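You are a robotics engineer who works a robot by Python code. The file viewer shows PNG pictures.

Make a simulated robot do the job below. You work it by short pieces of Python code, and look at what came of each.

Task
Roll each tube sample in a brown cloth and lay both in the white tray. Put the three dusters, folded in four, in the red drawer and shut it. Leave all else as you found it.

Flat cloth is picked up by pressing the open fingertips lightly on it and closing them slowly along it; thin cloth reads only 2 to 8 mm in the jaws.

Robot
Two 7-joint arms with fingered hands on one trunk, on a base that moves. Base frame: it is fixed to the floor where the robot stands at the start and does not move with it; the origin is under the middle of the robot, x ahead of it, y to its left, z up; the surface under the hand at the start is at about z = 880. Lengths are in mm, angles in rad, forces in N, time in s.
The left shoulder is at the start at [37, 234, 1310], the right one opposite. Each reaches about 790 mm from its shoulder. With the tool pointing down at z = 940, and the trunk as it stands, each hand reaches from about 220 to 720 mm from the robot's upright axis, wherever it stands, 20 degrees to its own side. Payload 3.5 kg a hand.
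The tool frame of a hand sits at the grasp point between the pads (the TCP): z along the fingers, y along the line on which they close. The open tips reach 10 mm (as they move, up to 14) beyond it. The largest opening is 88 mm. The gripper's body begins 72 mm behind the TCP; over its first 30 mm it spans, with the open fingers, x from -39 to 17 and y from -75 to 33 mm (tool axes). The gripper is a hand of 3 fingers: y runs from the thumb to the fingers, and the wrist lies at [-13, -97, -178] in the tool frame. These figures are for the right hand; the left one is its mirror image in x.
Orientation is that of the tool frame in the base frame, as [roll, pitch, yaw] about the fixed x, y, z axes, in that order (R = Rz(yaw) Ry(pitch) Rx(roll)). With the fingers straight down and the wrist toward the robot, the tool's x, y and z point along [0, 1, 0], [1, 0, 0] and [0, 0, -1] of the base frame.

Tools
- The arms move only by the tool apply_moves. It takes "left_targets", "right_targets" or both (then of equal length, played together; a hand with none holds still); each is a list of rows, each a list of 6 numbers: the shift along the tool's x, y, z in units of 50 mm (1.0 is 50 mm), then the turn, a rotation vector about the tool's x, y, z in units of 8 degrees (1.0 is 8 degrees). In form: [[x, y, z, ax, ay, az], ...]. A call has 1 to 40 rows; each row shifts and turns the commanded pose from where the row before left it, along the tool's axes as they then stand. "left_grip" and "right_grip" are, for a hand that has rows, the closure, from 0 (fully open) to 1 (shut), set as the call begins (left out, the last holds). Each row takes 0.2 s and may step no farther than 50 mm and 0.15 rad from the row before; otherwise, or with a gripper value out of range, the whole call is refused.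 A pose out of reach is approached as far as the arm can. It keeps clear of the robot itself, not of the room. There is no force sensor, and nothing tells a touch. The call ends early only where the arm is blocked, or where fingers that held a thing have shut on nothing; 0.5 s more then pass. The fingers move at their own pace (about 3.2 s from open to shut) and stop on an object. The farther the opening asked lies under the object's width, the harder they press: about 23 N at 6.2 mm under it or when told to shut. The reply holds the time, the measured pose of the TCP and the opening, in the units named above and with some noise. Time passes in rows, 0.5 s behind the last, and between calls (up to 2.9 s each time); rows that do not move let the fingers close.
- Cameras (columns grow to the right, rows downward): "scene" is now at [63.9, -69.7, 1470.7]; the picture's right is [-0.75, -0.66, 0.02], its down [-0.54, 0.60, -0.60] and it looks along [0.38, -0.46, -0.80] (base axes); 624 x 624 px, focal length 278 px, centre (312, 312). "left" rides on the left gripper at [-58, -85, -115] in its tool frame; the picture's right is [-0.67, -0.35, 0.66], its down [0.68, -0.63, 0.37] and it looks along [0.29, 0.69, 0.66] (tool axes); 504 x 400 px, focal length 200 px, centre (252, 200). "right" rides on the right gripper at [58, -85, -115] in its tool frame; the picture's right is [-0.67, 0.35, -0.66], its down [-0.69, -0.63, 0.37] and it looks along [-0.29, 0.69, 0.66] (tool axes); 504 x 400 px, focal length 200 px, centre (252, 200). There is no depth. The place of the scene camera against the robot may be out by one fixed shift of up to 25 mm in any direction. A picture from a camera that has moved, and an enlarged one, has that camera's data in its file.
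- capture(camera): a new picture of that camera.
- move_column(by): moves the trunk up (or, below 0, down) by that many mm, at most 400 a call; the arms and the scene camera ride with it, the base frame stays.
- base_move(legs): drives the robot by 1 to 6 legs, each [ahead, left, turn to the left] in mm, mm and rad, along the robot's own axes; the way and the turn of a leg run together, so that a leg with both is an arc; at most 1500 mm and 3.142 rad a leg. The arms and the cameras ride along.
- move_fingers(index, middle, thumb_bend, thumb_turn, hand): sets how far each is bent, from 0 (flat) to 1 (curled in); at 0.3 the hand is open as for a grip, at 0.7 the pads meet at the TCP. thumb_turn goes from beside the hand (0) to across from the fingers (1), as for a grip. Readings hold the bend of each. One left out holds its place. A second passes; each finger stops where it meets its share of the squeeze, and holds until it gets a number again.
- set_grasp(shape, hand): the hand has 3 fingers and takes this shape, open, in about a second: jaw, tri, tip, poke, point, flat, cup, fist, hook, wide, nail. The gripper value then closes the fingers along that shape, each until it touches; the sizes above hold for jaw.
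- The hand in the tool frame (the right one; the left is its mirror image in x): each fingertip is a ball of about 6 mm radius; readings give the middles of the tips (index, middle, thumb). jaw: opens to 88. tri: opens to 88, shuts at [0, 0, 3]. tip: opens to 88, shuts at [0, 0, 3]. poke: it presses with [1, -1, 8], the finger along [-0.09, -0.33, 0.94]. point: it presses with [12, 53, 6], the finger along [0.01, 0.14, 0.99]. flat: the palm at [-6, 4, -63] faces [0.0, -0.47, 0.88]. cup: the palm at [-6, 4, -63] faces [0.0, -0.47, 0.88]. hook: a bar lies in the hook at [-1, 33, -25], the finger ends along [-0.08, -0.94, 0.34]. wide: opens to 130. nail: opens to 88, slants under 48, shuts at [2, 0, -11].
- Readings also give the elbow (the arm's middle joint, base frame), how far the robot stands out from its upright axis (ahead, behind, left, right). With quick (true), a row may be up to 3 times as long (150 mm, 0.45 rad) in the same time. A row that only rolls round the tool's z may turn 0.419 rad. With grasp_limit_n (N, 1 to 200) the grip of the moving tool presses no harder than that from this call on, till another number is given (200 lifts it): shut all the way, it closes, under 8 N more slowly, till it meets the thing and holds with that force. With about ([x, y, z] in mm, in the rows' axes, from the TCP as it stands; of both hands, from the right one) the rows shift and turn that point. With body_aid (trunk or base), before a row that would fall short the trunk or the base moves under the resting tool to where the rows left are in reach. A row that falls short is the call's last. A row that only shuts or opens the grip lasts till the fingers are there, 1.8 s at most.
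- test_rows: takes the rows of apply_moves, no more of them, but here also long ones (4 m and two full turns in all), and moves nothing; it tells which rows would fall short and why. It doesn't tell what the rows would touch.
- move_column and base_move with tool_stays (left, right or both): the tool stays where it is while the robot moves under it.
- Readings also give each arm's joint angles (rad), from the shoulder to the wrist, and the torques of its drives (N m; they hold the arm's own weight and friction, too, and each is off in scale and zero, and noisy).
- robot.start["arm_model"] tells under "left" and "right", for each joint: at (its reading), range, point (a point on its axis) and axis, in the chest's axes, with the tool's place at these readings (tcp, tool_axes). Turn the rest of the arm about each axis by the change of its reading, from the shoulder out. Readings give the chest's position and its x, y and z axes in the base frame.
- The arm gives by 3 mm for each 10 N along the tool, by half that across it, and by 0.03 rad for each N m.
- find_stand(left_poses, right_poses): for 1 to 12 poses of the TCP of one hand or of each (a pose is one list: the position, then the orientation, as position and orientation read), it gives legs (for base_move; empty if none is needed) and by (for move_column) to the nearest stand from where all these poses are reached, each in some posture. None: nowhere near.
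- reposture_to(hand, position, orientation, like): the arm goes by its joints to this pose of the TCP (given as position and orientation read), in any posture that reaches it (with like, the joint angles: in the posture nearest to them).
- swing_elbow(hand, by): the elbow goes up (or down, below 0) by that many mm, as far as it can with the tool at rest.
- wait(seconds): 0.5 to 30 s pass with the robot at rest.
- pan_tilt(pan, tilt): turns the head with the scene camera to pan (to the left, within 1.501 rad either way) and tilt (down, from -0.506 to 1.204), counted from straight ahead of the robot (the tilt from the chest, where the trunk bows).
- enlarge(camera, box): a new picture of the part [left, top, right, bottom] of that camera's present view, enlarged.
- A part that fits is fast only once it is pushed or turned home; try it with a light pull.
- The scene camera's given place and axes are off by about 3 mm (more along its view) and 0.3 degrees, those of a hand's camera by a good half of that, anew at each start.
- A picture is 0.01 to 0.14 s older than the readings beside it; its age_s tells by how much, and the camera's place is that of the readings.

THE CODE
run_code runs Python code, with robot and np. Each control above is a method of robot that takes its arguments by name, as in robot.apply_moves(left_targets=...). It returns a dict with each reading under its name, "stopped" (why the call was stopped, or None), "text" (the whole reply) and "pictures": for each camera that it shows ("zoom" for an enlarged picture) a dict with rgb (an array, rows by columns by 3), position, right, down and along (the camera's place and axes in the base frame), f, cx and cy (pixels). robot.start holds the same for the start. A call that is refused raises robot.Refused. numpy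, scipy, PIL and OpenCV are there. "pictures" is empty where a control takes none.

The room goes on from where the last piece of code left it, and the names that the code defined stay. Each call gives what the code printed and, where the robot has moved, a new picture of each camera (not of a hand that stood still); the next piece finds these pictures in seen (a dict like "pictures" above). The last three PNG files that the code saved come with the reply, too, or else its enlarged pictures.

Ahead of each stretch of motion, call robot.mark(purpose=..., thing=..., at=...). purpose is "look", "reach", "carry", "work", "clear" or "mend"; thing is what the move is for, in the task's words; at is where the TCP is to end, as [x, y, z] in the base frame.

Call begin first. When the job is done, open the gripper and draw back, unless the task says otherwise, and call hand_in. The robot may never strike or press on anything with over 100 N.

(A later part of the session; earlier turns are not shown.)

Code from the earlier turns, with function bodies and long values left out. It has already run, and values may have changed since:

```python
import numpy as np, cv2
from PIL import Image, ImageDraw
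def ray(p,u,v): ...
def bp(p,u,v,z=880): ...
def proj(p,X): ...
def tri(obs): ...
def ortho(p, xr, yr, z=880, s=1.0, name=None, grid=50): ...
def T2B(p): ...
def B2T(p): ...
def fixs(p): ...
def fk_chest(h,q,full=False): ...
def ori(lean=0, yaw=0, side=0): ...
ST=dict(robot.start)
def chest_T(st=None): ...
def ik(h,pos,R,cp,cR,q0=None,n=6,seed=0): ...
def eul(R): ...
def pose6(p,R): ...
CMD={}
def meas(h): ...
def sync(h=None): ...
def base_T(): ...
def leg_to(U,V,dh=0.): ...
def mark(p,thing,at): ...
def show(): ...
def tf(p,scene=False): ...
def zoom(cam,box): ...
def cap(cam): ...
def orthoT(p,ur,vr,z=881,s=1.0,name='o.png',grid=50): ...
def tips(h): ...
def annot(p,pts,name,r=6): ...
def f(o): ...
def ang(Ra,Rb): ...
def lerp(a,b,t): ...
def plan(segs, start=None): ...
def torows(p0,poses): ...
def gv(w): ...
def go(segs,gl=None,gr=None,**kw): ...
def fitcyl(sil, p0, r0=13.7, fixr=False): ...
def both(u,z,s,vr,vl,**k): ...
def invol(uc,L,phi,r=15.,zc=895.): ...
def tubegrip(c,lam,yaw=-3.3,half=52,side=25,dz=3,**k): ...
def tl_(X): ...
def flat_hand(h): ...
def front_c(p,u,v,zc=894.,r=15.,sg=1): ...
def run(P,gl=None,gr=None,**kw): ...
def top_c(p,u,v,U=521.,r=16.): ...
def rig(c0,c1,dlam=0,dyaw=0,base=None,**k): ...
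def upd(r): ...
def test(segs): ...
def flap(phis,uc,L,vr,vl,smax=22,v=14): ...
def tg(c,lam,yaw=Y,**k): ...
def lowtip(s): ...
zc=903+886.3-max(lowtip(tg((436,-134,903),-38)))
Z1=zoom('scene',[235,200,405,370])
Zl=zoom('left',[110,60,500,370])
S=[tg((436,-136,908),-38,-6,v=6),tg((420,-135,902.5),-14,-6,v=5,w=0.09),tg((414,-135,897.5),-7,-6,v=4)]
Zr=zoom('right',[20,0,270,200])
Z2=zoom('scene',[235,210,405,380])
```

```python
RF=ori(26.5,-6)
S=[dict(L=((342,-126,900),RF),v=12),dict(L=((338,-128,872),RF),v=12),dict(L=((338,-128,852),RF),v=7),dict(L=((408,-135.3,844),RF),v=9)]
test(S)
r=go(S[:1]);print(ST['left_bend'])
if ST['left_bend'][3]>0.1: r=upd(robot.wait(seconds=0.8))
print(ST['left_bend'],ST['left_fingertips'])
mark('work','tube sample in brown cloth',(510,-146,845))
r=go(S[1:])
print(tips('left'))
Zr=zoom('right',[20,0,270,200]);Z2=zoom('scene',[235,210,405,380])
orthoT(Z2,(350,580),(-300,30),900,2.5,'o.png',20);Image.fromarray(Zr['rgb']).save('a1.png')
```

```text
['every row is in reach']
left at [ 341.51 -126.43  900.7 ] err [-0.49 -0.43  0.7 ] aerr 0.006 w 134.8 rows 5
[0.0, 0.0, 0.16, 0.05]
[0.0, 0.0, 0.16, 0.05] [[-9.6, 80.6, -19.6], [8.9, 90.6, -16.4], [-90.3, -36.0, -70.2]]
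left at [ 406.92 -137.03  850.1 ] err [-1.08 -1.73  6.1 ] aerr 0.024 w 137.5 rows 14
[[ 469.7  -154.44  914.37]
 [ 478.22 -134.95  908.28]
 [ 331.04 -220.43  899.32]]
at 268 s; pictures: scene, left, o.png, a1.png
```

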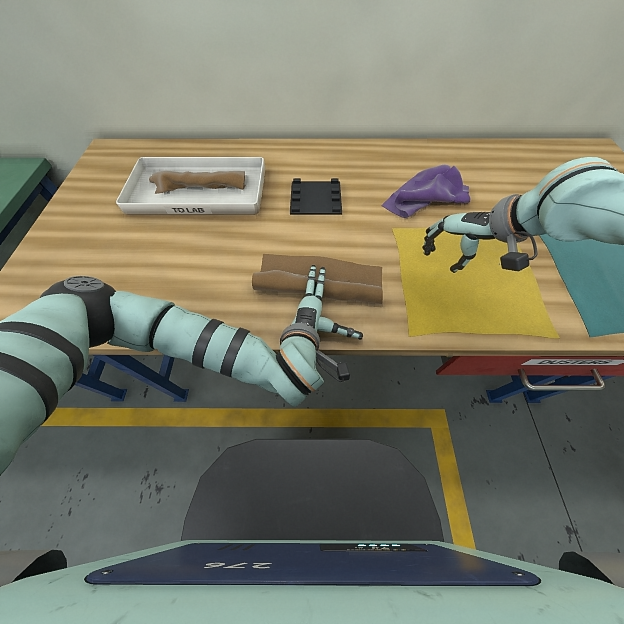

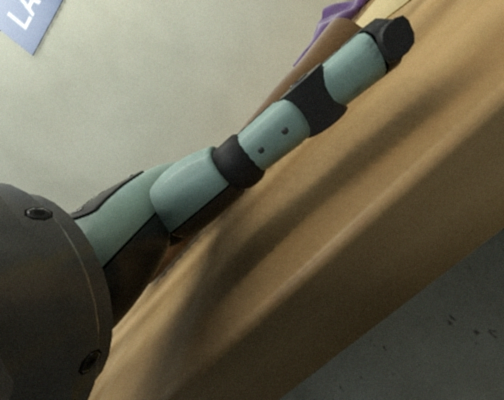

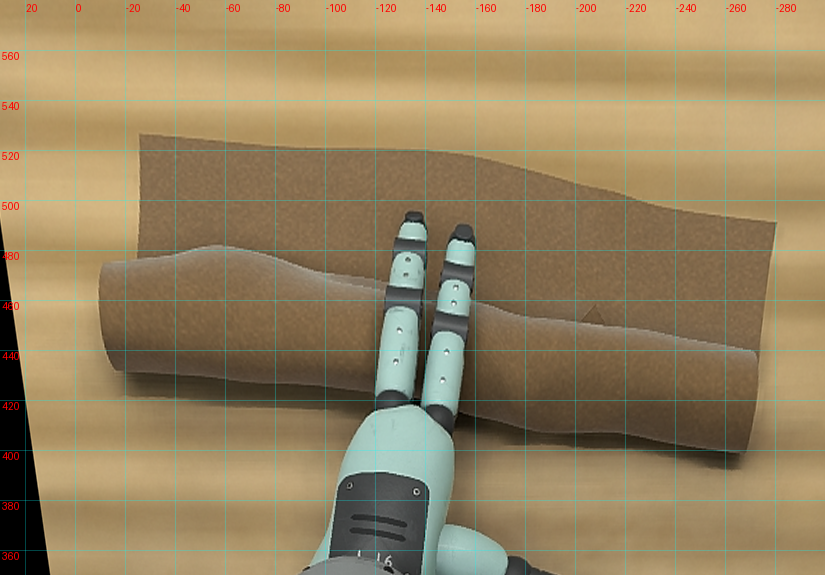

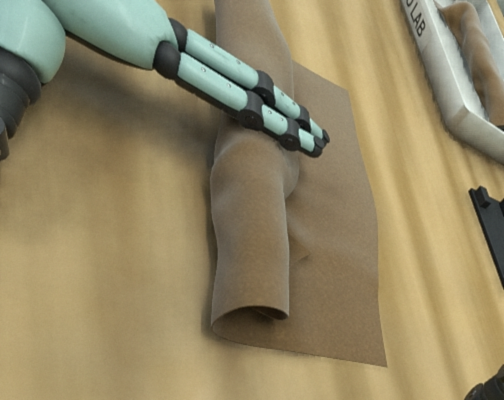

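```python
r=go([dict(L=((418,-136.3,845.5),RF),v=9),dict(L=((512,-146,845),RF),v=10)])
print(tips('left'))
r=go([dict(L=((510,-145,868),RF),v=12),dict(L=((430,-140,878),RF),v=35)])
Zr=zoom('right',[20,0,270,200]);Z2=zoom('scene',[235,195,405,365])
orthoT(Z2,(400,630),(-300,30),900,2.5,'o.png',20);Image.fromarray(Zr['rgb']).save('a1.png')
```

```text
left at [ 509.94 -147.26  848.6 ] err [-2.06 -1.26  3.6 ] aerr 0.005 w 136.9 rows 12
[[ 571.69 -163.86  904.07]
 [ 581.79 -145.4   902.96]
 [ 435.3  -230.05  898.79]]
left at [ 428.58 -141.11  878.1 ] err [-1.42 -1.11  0.1 ] aerr 0.003 w 136.6 rows 5
at 273 s; pictures: scene, left, o.png, a1.png
```

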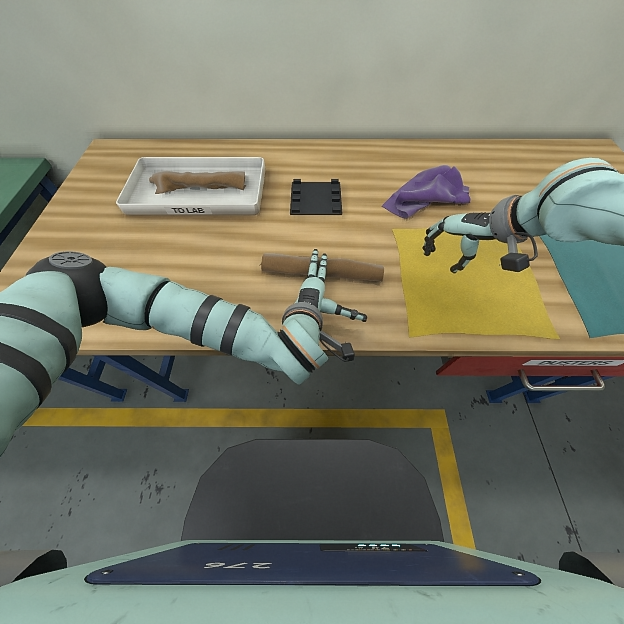

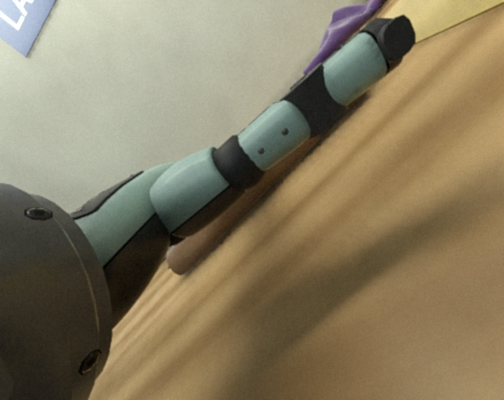

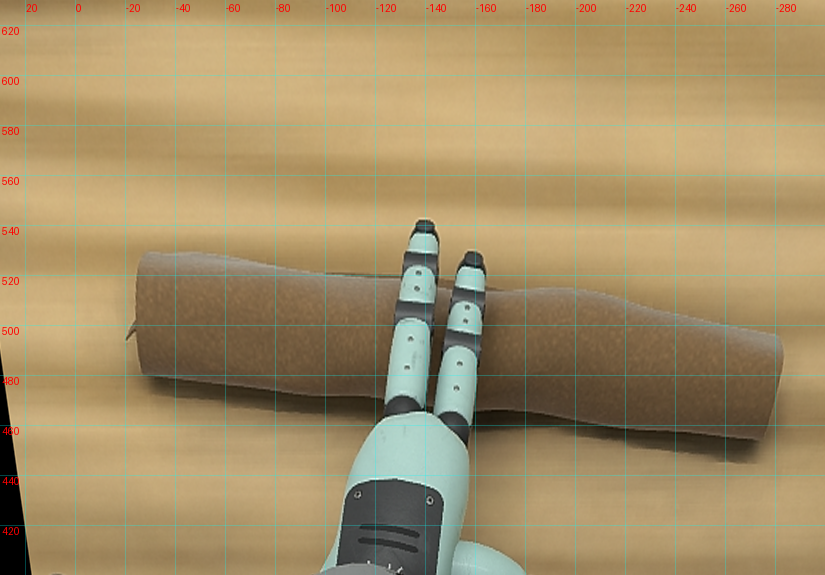

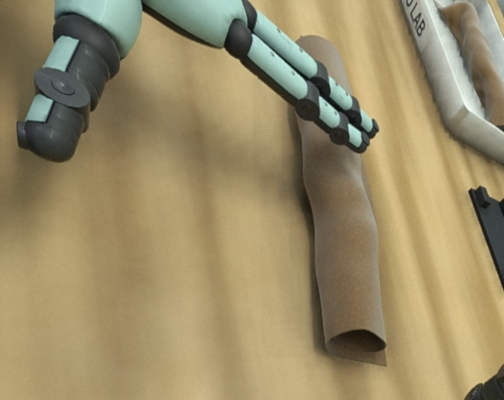

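```python
RF=ori(26.5,-6.5)
r=go([dict(L=((429,-141,862),RF),v=12),dict(L=((429,-141,853),RF),v=6),dict(L=((467,-145.3,849),RF),v=9)])
mark('reach','tube sample in brown cloth',(520,-100,892))
r=go([dict(L=((467,-145,872),RF),v=12),dict(L=((490,-60,955),ori(10,-7,-12)),v=35)])
r=upd(robot.set_grasp(shape='jaw',hand='left'))
Zr=zoom('right',[60,0,290,200]);Z2=zoom('scene',[235,185,405,355])
orthoT(Z2,(400,630),(-300,30),900,2.5,'o.png',20);Image.fromarray(Zr['rgb']).save('a1.png')
```

```text
left at [ 467.14 -146.92  852.6 ] err [ 0.14 -1.62  3.6 ] aerr 0.016 w 138.3 rows 9
left at [488.93 -61.12 955.6 ] err [-1.07 -1.12  0.6 ] aerr 0.005 w 137.2 rows 6
at 278 s; pictures: scene, left, o.png, a1.png
```

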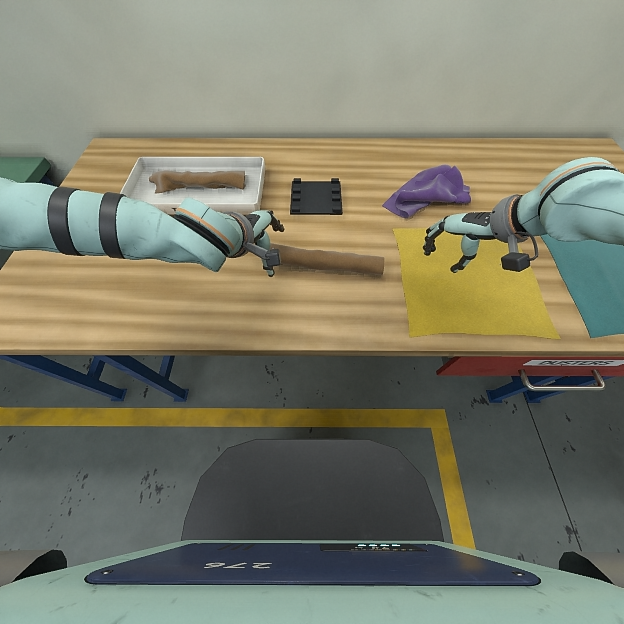

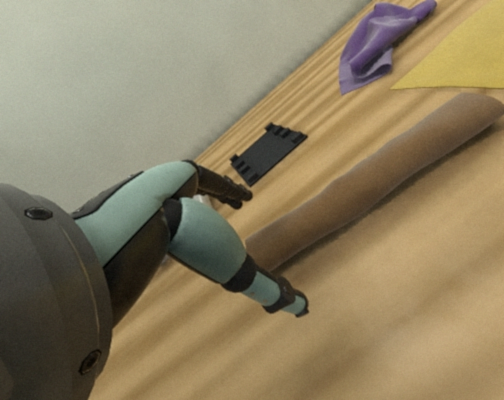

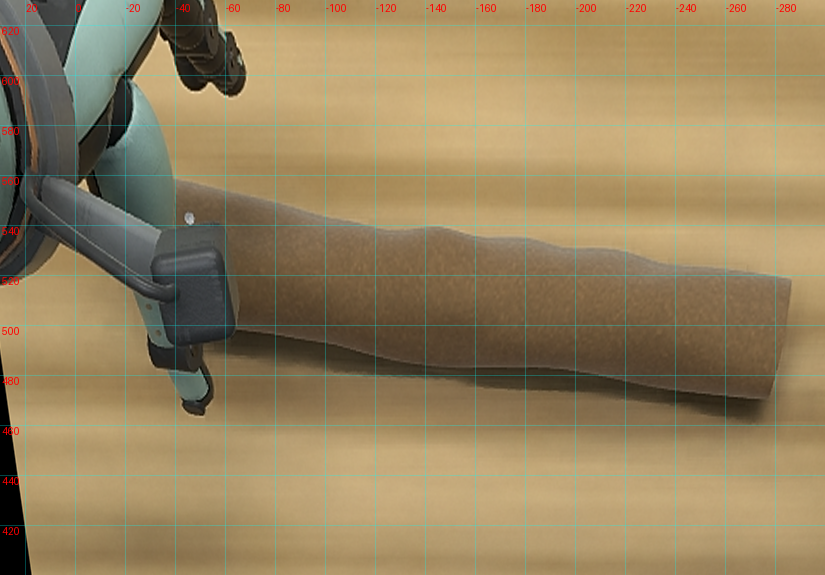

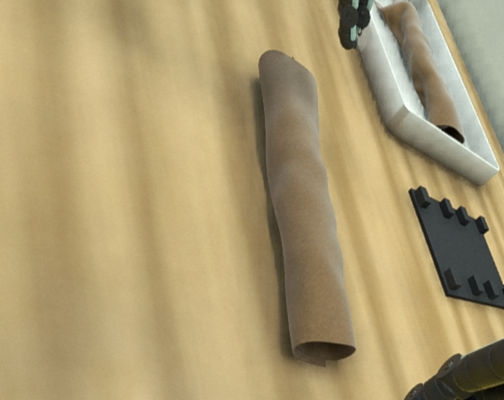

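```python
Y=-7.5
def tg(c,lam,yaw=Y,**k): return tubegrip(c,lam,yaw=yaw,half=46,side=18,dz=-3,**k)
r=go([dict(L=((510,-90,945),ori(5,-7,-16)),R=((495,-250,955),ori(2,10,12))),tg((515,-148,935),4)],gl=gv(56),gr=gv(56))
r=go([tg((515,-148,897),4,v=14)])
r=go([tg((516,-148,896.5),4,n=5),tg((516,-148,894.7),4,n=1),tg((516,-148,894.7),4,n=3)],gl=1.0,gr=1.0,grasp_limit_n=16)
print(tips('left'),tips('right'))
mark('carry','tube sample in brown cloth',(718,175,898))
r=go([tg((516,-148,920),2,v=7)])
print(ST['left_fingertips'],ST['right_fingertips'])
Z1=zoom('scene',[235,185,405,355]);Zr=zoom('right',[10,60,400,370]);Zl=zoom('left',[110,60,500,370])
```

```text
left at [ 519.37 -103.58  932.4 ] err [-1.71 -0.24  0.25] aerr 0.001 w 53.4 rows 8
right at [ 509.16 -193.44  931.4 ] err [-0.15 -0.73 -0.75] aerr 0.004 w 55.1 rows 8
left at [ 520.04 -103.11  894.4 ] err [-1.04  0.23  0.25] aerr 0.001 w 53.4 rows 3
right at [ 508.89 -193.01  893.4 ] err [-0.42 -0.29 -0.75] aerr 0.004 w 55.1 rows 3
left at [ 520.42 -102.97  893.  ] err [-1.66  0.37  1.15] aerr 0.003 w 17.4 rows 9
right at [ 510.16 -192.96  892.9 ] err [-0.16 -0.24  1.05] aerr 0.004 w 17.4 rows 9
[[ 530.63 -110.31  891.  ]
 [ 533.29  -98.    887.63]
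 [ 496.52 -100.95  888.86]] [[ 525.45 -188.91  891.3 ]
 [ 521.69 -202.21  888.27]
 [ 488.24 -191.1   888.69]]
left at [ 521.04 -103.48  916.9 ] err [-0.94 -0.16 -0.25] aerr 0.007 w 13.9 rows 4
right at [ 510.7  -192.97  916.5 ] err [ 0.48 -0.26 -0.65] aerr 0.007 w 16.2 rows 4
[[-4.8, 10.9, 4.5], [9.0, 11.0, 3.8], [-0.4, -23.6, 3.4]] [[4.2, 14.1, 3.7], [-8.8, 13.2, 4.3], [-1.7, -22.0, 2.7]]
at 290 s; pictures: scene, right, left, 416_zoom.png, 417_zoom.png, 418_zoom.png
```

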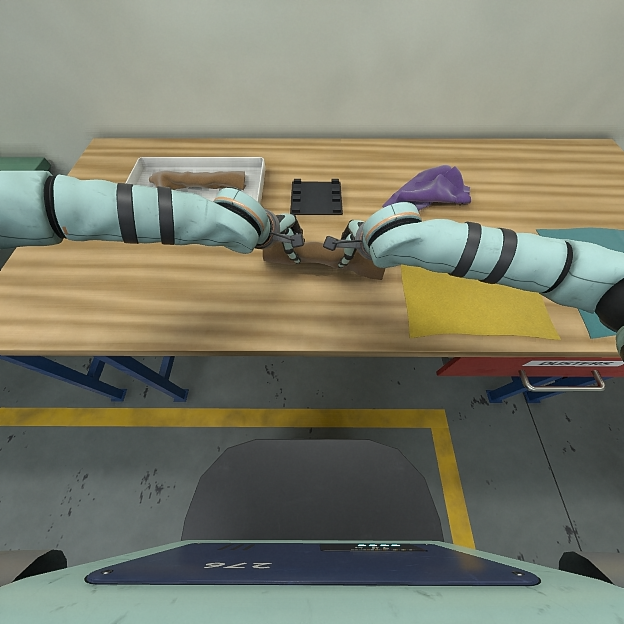

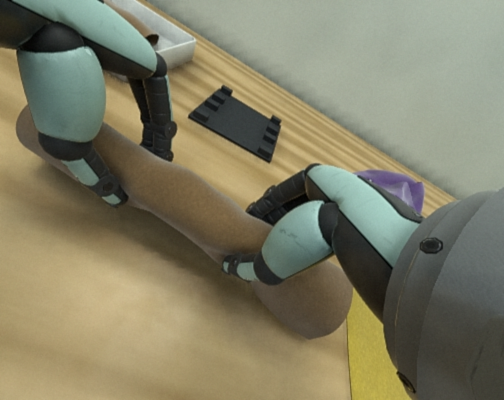

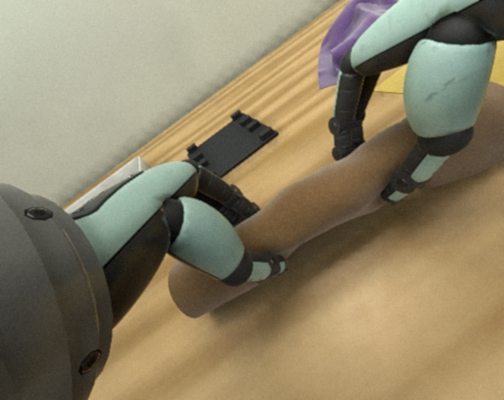

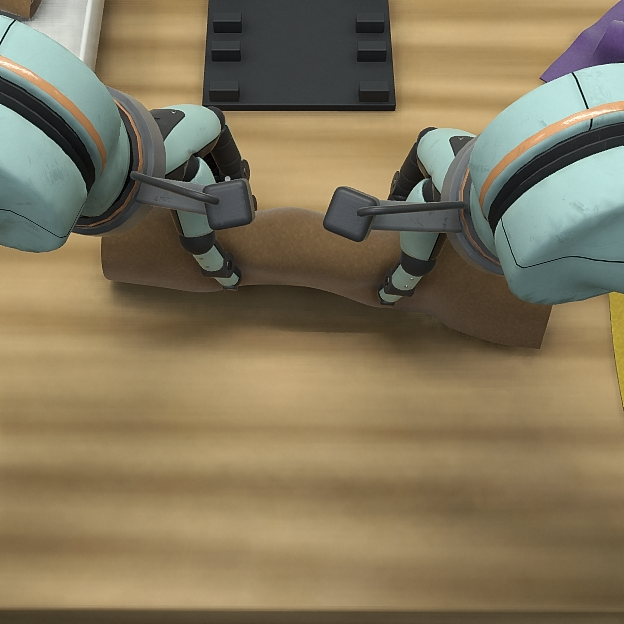

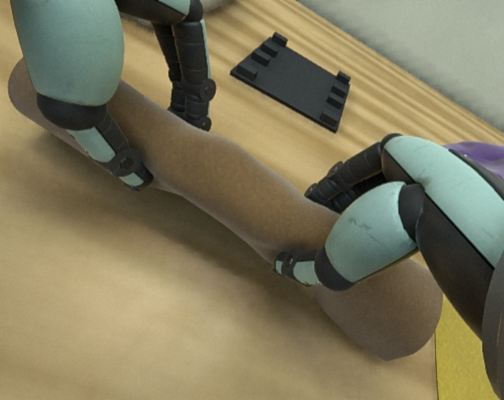

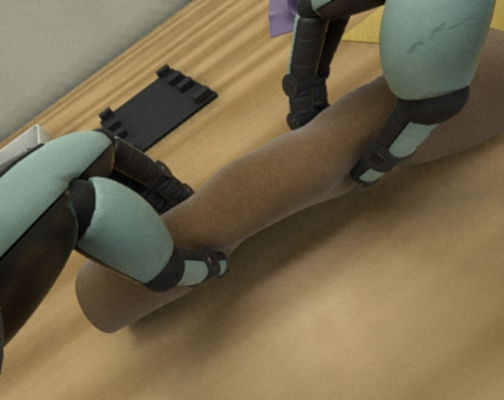

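```python
r=go([tg((520,-135,968),0,0,v=18)])
b0=np.array(base_T()[:2])
r=upd(robot.base_move(legs=[leg_to(55,165)]));sync();show()
c0=(CMD['left'][0]+CMD['right'][0])/2+[0,0,3];print(c0,np.degrees(np.arctan2(*(CMD['left'][0]-CMD['right'][0])[:2])))
B=dict(CMD);dy=np.degrees(np.arctan2(CMD['left'][1][1,1]+CMD['right'][1][1,1],2))
print(dy,ST['left_fingertips'],ST['right_fingertips'])
S=[rig(c0,(700,177,965),-3,-dy,B,v=28),rig(c0,(738,177,945),-6,-dy,B,v=20)]
test(S+[rig(c0,(722,177,900),-8,-dy,B)])
r=go(S)
Z1=zoom('scene',[205,135,405,335]);Zr=cap('right');Zl=cap('left')
```

```text
left at [518.3  -90.62 964.6 ] err [-1.7  -0.69 -0.55] aerr 0.003 w 13.6 rows 3
right at [ 520.8  -180.69  964.6 ] err [ 0.8  -0.61 -0.55] aerr 0.008 w 16.2 rows 3
base [ 57.75 168.1    0.  ] chest [  60.75  169.77 1187.8 ] bow 5.9 t 293.7 out [590.0, 250.0, 430.0, 440.0]
left [595.13 213.05 964.5 ] z [-0.   -0.31 -0.95] y [ 1. -0. -0.] w 13.6 q [ 1.59  0.86 -1.58  1.83  1.16 -1.04  2.02] elb [ 388.5   532.33 1222.  ]
right [597.62 122.98 964.5 ] z [-0.01  0.31 -0.95] y [ 1.   -0.   -0.01] w 16.2 q [ 1.25  0.81 -1.13  1.83  1.18 -1.35  1.85] elb [ 376.81 -206.83 1134.  ]
[596.37 168.01 967.5 ] -1.5873480327228005
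-0.16745702120319378 [[-4.8, 10.9, 4.5], [9.0, 11.0, 3.8], [-0.6, -23.3, 3.0]] [[4.2, 14.1, 3.7], [-8.8, 13.2, 4.3], [-1.7, -22.0, 2.7]]
['every row is in reach']
left at [736.57 220.8  942.7 ] err [ 0.25 -1.23  0.55] aerr 0.004 w 13.6 rows 7
right at [738.3  130.77 942.7 ] err [-0.76 -1.2   0.81] aerr 0.007 w 16.5 rows 7
at 297 s; pictures: scene, right, left, 424_zoom.png
```

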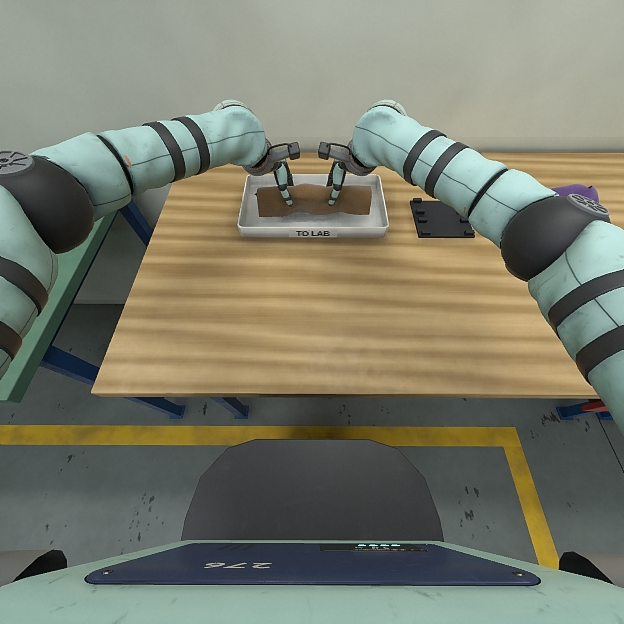

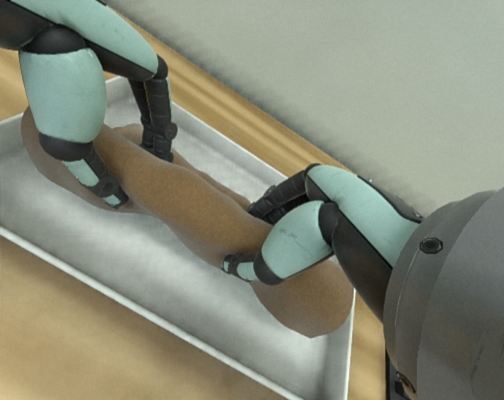

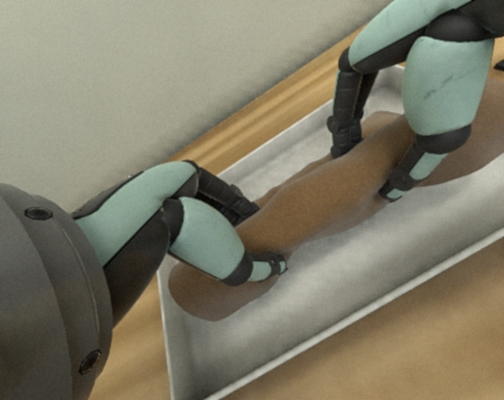

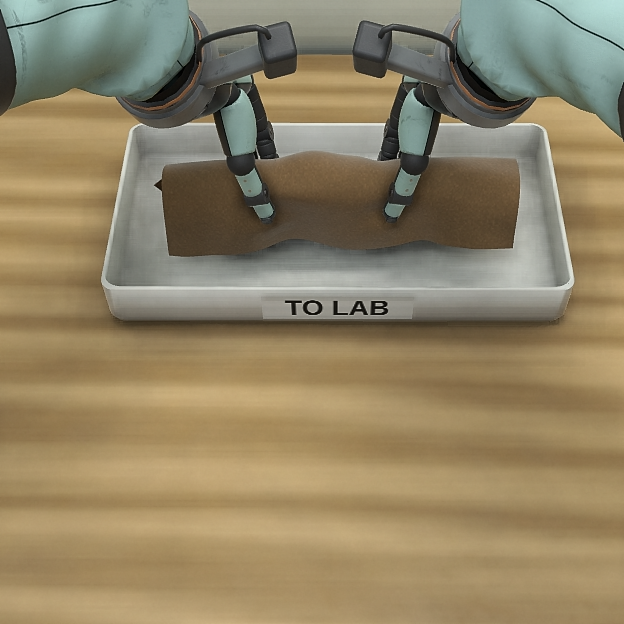

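```python
r=go([rig(c0,(746,177,928),5,-dy,B,v=10),rig(c0,(735,177,912),5,-dy,B,v=6),rig(c0,(722,177,902),-3,-dy,B,v=5)])
print(tips('left'),tips('right'))
Z0=zoom('scene',[230,150,400,320])
mark('clear','tube sample in brown cloth',(600,0,990))
r=go([rig(c0,(722,177,902),-6,-dy,B,n=5)],gl=gv(40),gr=gv(40),grasp_limit_n=200)
r=go([rig(c0,(725,177,925),-6,-dy,B,v=10),rig(c0,(722,177,955),-4,-dy,B,v=20),dict(L=((520,390,1000),ori(0,-35,0)),R=((520,-60,1000),ori(0,35,0)))])
Z1=zoom('scene',[225,130,405,310]);orthoT(Z1,(640,880),(-20,360),895,2.2,'o.png',20);Image.fromarray(Z0['rgb']).save('a1.png')
```

```text
left at [719.73 221.48 901.  ] err [-0.73 -0.55  1.93] aerr 0.003 w 13.6 rows 10
right at [721.15 131.43 900.3 ] err [-2.07 -0.54  1.36] aerr 0.007 w 16.5 rows 10
[[730.47 215.5  897.66]
 [730.38 228.82 893.99]
 [696.32 219.98 899.57]] [[735.09 136.64 897.34]
 [733.59 124.24 892.87]
 [698.41 132.19 898.37]]
left at [719.78 221.07 900.2 ] err [-0.53 -0.96  1.05] aerr 0.003 w 40.9 rows 5
right at [721.46 130.9  900.4 ] err [-1.6  -1.07  1.51] aerr 0.007 w 41.2 rows 5
left at [ 520.2   388.37 1000.4 ] err [ 0.2  -1.63  0.4 ] aerr 0.002 w 40.6 rows 13
right at [518.5  -61.24 999.9 ] err [-1.5  -1.24 -0.1 ] aerr 0.008 w 39.4 rows 13
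at 304 s; pictures: scene, right, left, o.png, a1.png
```

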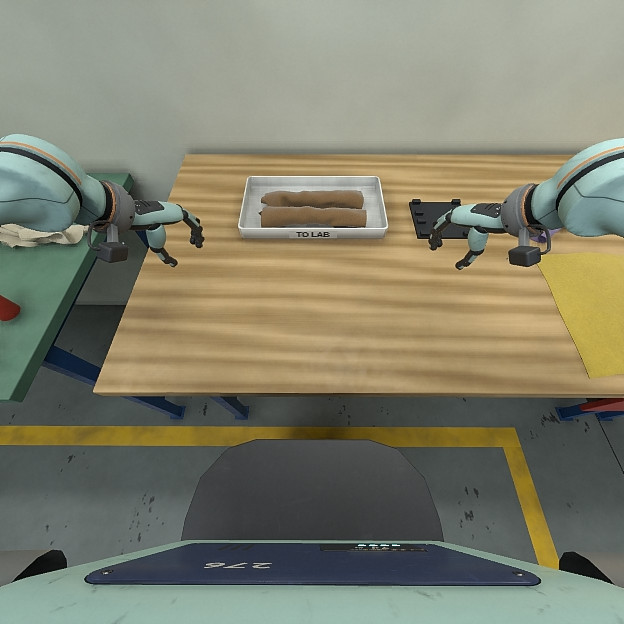

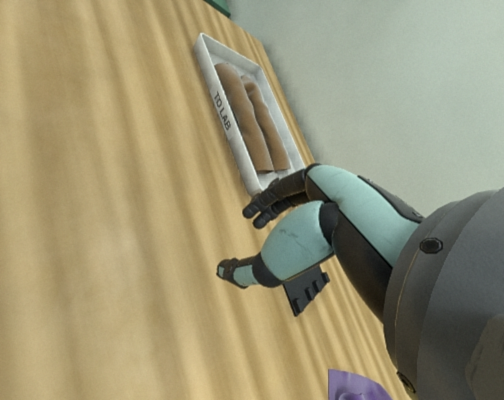

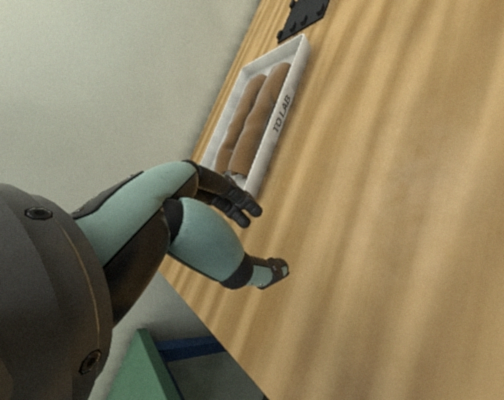

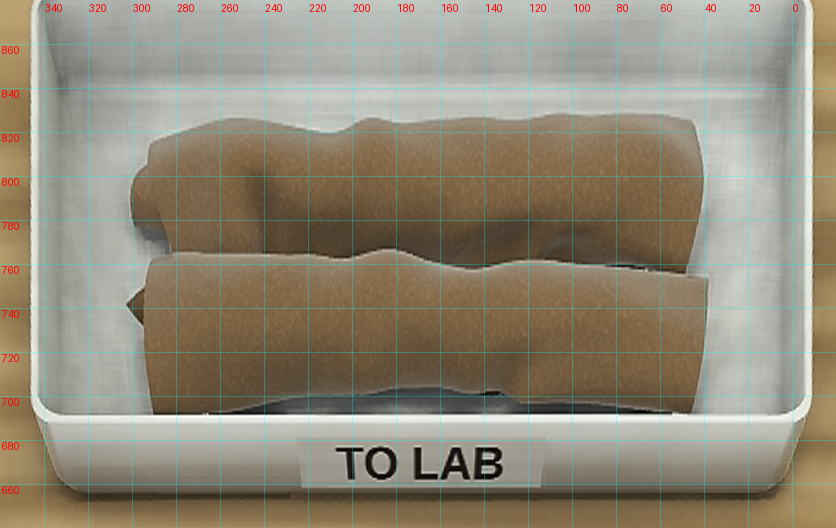

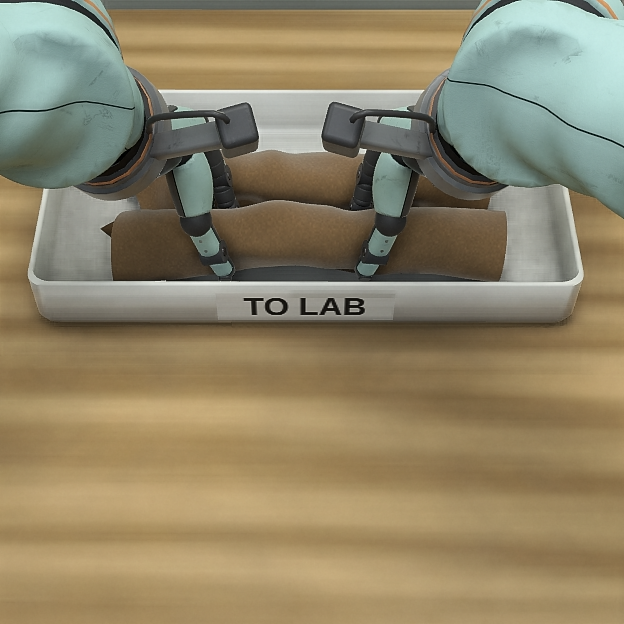

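```python
Zr=zoom('right',[200,80,320,190]);Zl=zoom('left',[195,90,315,200]);Z1=zoom('scene',[250,160,380,260])
```

```text
at 304 s; pictures: 434_zoom.png, 435_zoom.png, 436_zoom.png
```

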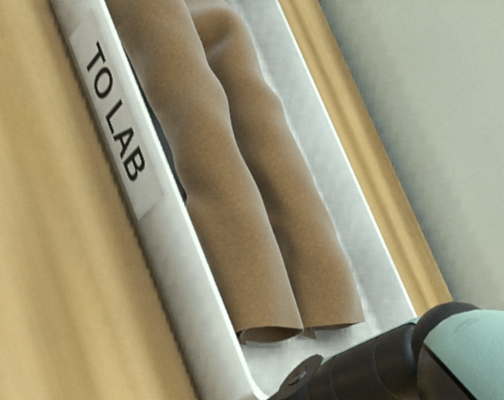

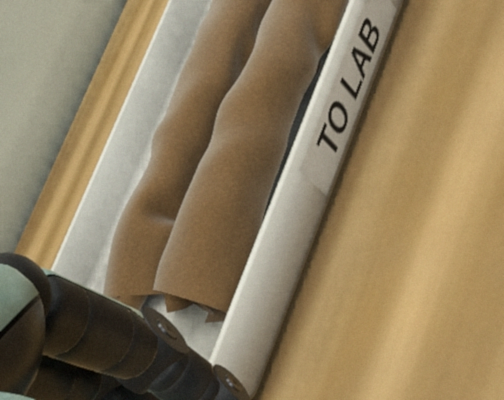

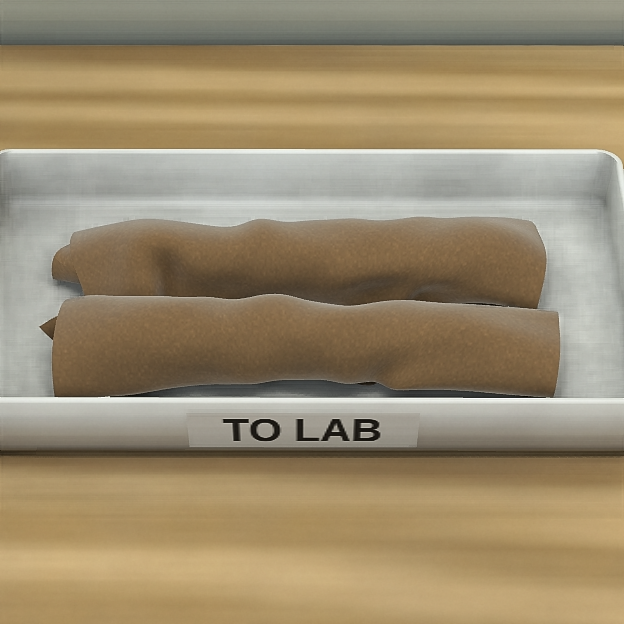

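```python
mark('reach','yellow duster',(360,-460,900))
r=upd(robot.base_move(legs=[leg_to(20,-462)]));sync();show()
Sc=cap('scene');Z1=zoom('scene',[220,130,624,430]);orthoT(Z1,(250,950),(-1150,-250),881,1.2,'o.png',50);
```

```text
base [  18.09 -476.12   -0.  ] chest [  16.05 -476.68 1190.3 ] bow 5.6 t 307.8 out [520.0, 260.0, 560.0, 580.0]
left [ 478.88 -259.68 1001.  ] z [-0.  0. -1.] y [ 0.81 -0.58 -0.  ] w 40.6 q [ 1.58  1.48 -1.61  2.14  1.51 -0.76  0.74] elb [ 224.79   13.58 1270.  ]
right [ 474.23 -709.66 1000.1 ] z [ 0.  0. -1.] y [0.82 0.57 0.  ] w 39.4 q [ 1.04  1.45 -0.97  2.13  1.58 -1.02  0.7 ] elb [ 203.41 -984.86 1205.  ]
at 308 s; pictures: scene, right, left, o.png
```

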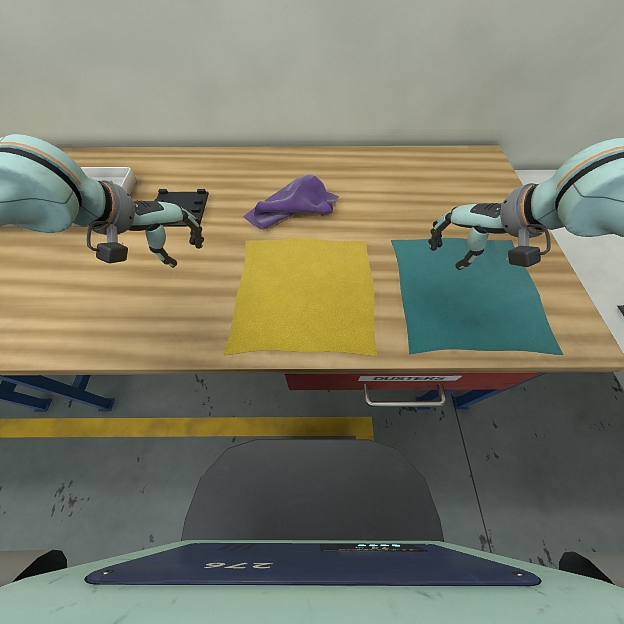

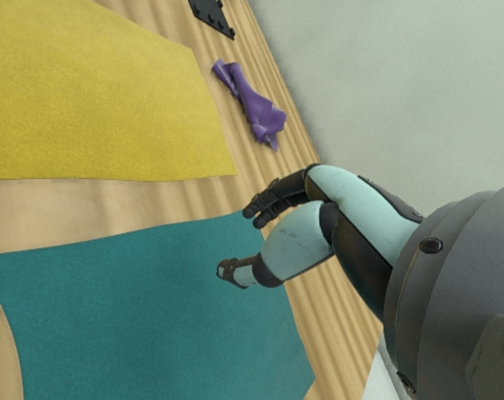

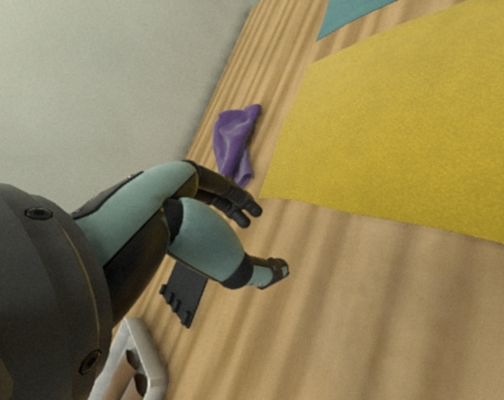

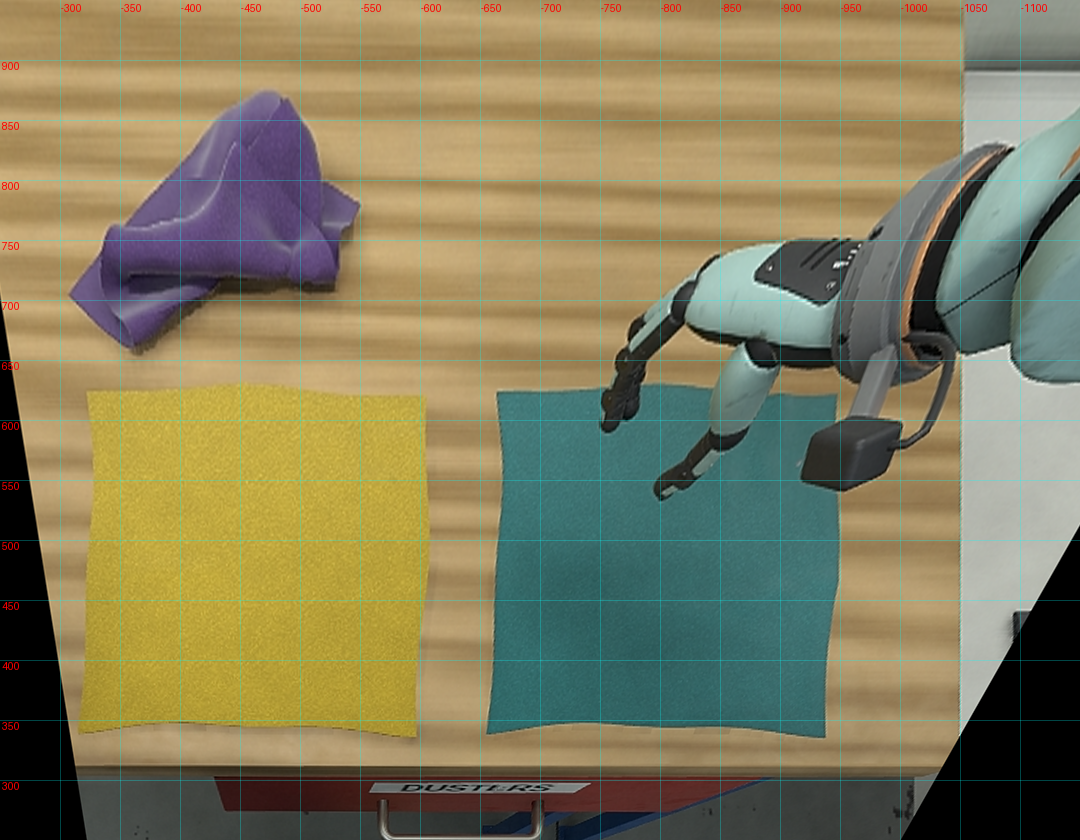

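```python
def mask_col(rgb,kind):
    a=rgb.astype(float);R_,G_,B_=a[...,0],a[...,1],a[...,2];s=a.sum(-1)+1e-6
    if kind=='yellow': m=(B_/s<0.17)&(G_/R_>0.8)&(R_>G_)
    if kind=='teal': m=(R_/s<0.26)&(G_/s>0.34)
    if kind=='purple': m=(G_/s<0.285)&(B_/s>0.38)
    return m
Z1=zoom('scene',[210,205,395,390]);im=ortho(Z1,(300,680),(-650,-280),881,2.0)
m=mask_col(im,'yellow');m=cv2.morphologyEx(m.astype(np.uint8),cv2.MORPH_CLOSE,np.ones((5,5)))
for V in (-330,-359,-400,-464,-530,-569,-590):
    c=int((-280-V)*2);rr=np.where(m[:,c])[0];print(V,680-rr.max()/2,680-rr.min()/2,680-(rr.max()+rr.min())/4)
rr=np.where(m[int((680-482)*2)])[0];print(-280-rr.min()/2,-280-rr.max()/2)
def two(ul,vl,ur,vr,z,lam=0,**k): return dict(L=((ul,vl,z),ori(lam,0)),R=((ur,vr,z),ori(lam,0)),**k)
test([two(483,-359,480,-569,889),two(500,-359,497,-569,1010),two(385,-359,382,-569,905,35),two(340,-359,340,-569,925,35)]);
```

```text
code107:4: RuntimeWarning: invalid value encountered in divide
  if kind=='yellow': m=(B_/s<0.17)&(G_/R_>0.8)&(R_>G_)
-330 340.5 623.0 481.75
-359 345.5 623.0 484.25
-400 349.0 624.5 486.75
-464 345.0 629.0 487.0
-530 344.0 620.5 482.25
-569 338.5 619.5 479.0
-590 336.0 620.0 478.0
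-323.0 -606.5
['left hand would fall short: row 4 (row 4: joint 4 at its end (1 is at the shoulder); short by 19.0 mm and 0.0 rad; the last pose is in reach with the trunk moved by 50.0 mm; with body_aid the robot looks for a place from which the rows are in reach)']
at 308 s; pictures: scene, 441_zoom.png
```

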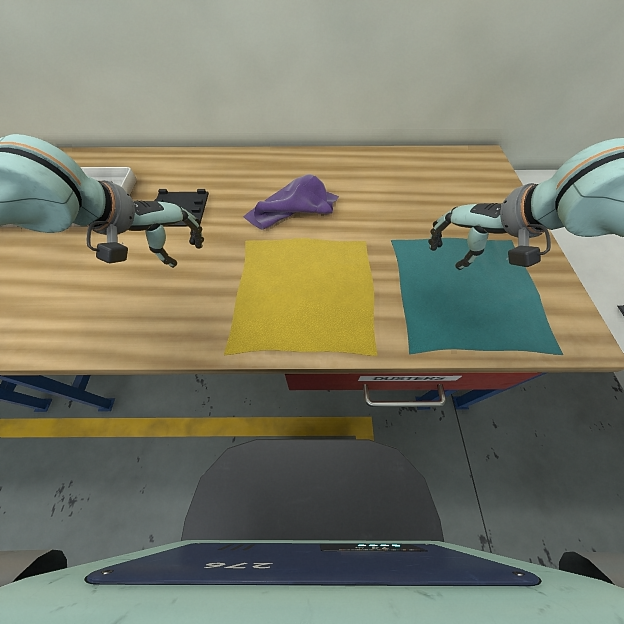

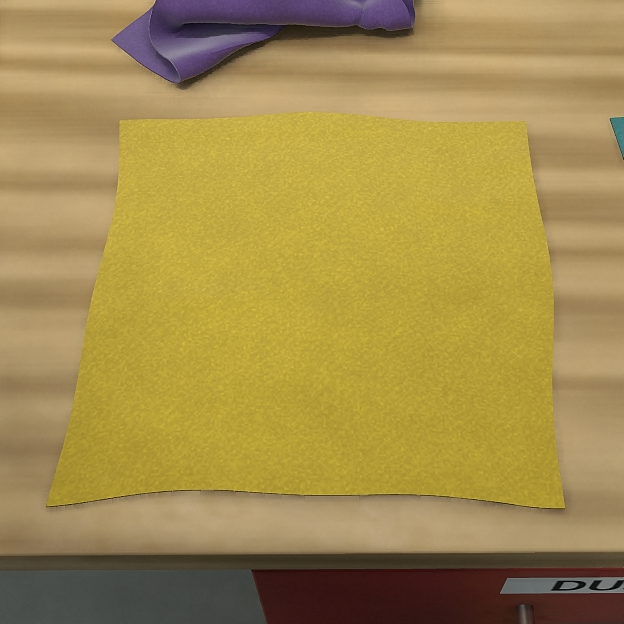

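```python
mark('reach','yellow duster',(483,-360,889))
r=upd(robot.move_column(by=50));sync()
UL,UR,VL,VR=484,479.5,-360,-568
r=go([dict(L=((484,-350,930),ori(0,-8)),R=((479,-590,930),ori(0,8))),two(UL,VL,UR,VR,900,v=20),two(UL,VL,UR,VR,893,v=7),two(UL,VL,UR,VR,888.3,v=3)],gl=gv(50),gr=gv(50))
print(tips('left'),tips('right'))
test([two(500,VL,497,VR,1010),two(385,VL,382,VR,905,35),two(345,VL,345,VR,925,35)]);
Z1=zoom('scene',[200,215,410,425])
```

```text
left at [ 483.83 -360.15  890.7 ] err [-0.17 -0.15  2.4 ] aerr 0.006 w 48.7 rows 10
right at [ 479.3  -566.78  890.6 ] err [-0.2   1.22  2.3 ] aerr 0.007 w 50.2 rows 10
[[ 514.45 -364.9   887.37]
 [ 514.72 -350.1   888.47]
 [ 453.04 -360.4   888.33]] [[ 510.8  -562.19  887.19]
 [ 510.43 -575.99  888.45]
 [ 447.62 -567.16  887.12]]
['every row is in reach']
at 311 s; pictures: scene, right, left, 447_zoom.png
```

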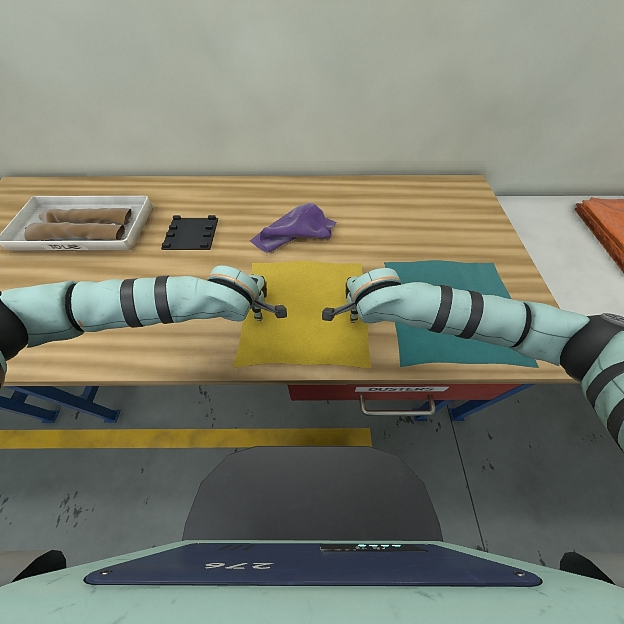

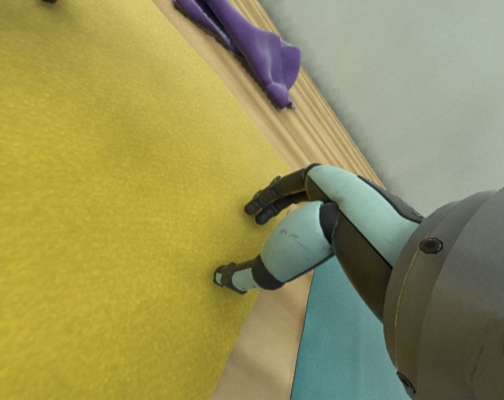

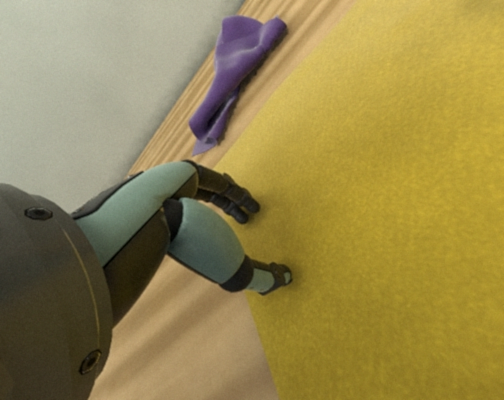

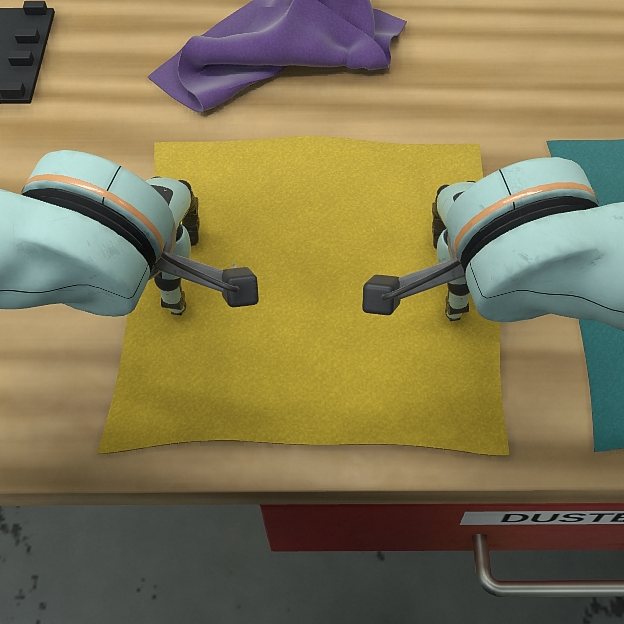

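```python
mark('work','yellow duster',(385,-360,905))
r=go([two(UL,VL,UR,VR,888.6,n=9),two(UL,VL,UR,VR,889.8,n=1),two(UL,VL,UR,VR,889.8,n=3)],gl=1.0,gr=1.0,grasp_limit_n=200)
print(tips('left'),tips('right'))
Z1=zoom('scene',[200,215,410,425]);orthoT(Z1,(300,680),(-650,-280),881,2.0,'o.png',20);
```

```text
left at [ 483.27 -360.37  891.6 ] err [-0.73 -0.37  1.8 ] aerr 0.006 w 0.0 rows 13
right at [ 478.69 -566.59  891.6 ] err [-0.81  1.41  1.8 ] aerr 0.004 w 0.0 rows 13
[[ 484.9  -365.57  887.92]
 [ 482.47 -351.87  888.68]
 [ 472.48 -361.49  889.24]] [[ 480.78 -561.97  889.02]
 [ 480.42 -576.67  888.37]
 [ 468.69 -567.2   887.88]]
at 317 s; pictures: scene, right, left, o.png
```

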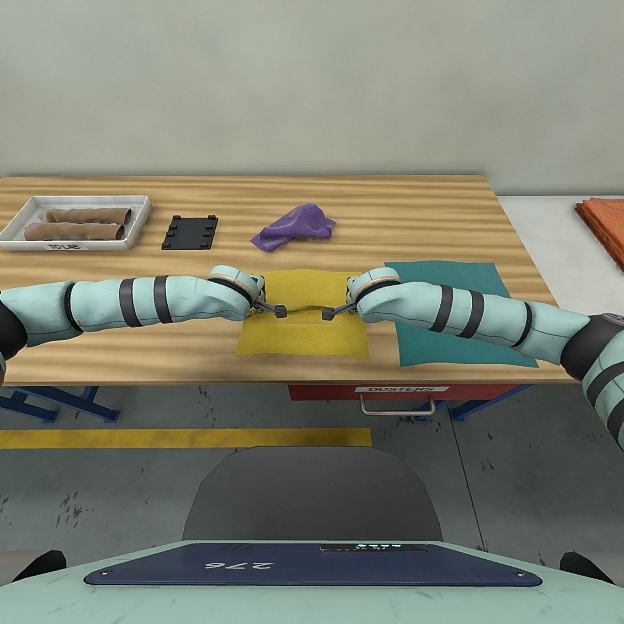

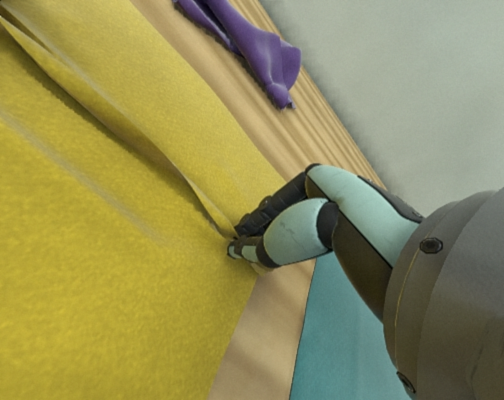

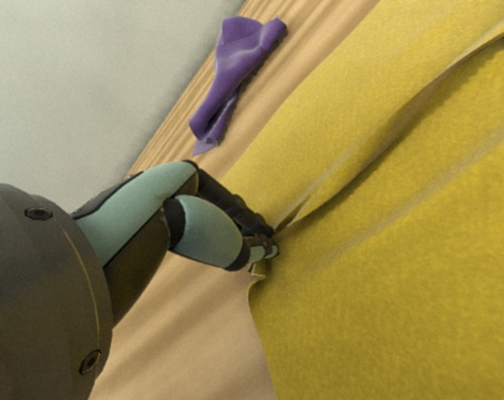

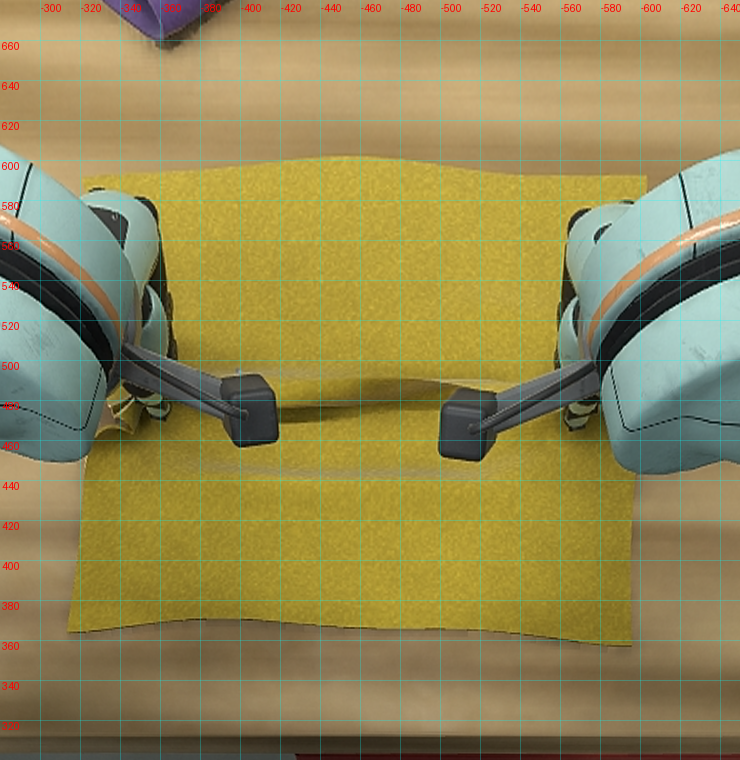

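```python
r=go([two(487,VL,483,VR,920,v=12),two(512,VL,508,VR,1012,v=22)])
Z1=zoom('scene',[200,165,410,375]);Zr=cap('right');Zl=cap('left')
```

```text
left at [ 512.84 -359.95 1012.2 ] err [0.84 0.05 0.2 ] aerr 0.004 w 0.0 rows 8
right at [ 508.45 -567.81 1011.9 ] err [ 0.45  0.19 -0.1 ] aerr 0.004 w 0.0 rows 8
at 320 s; pictures: scene, right, left, 453_zoom.png
```

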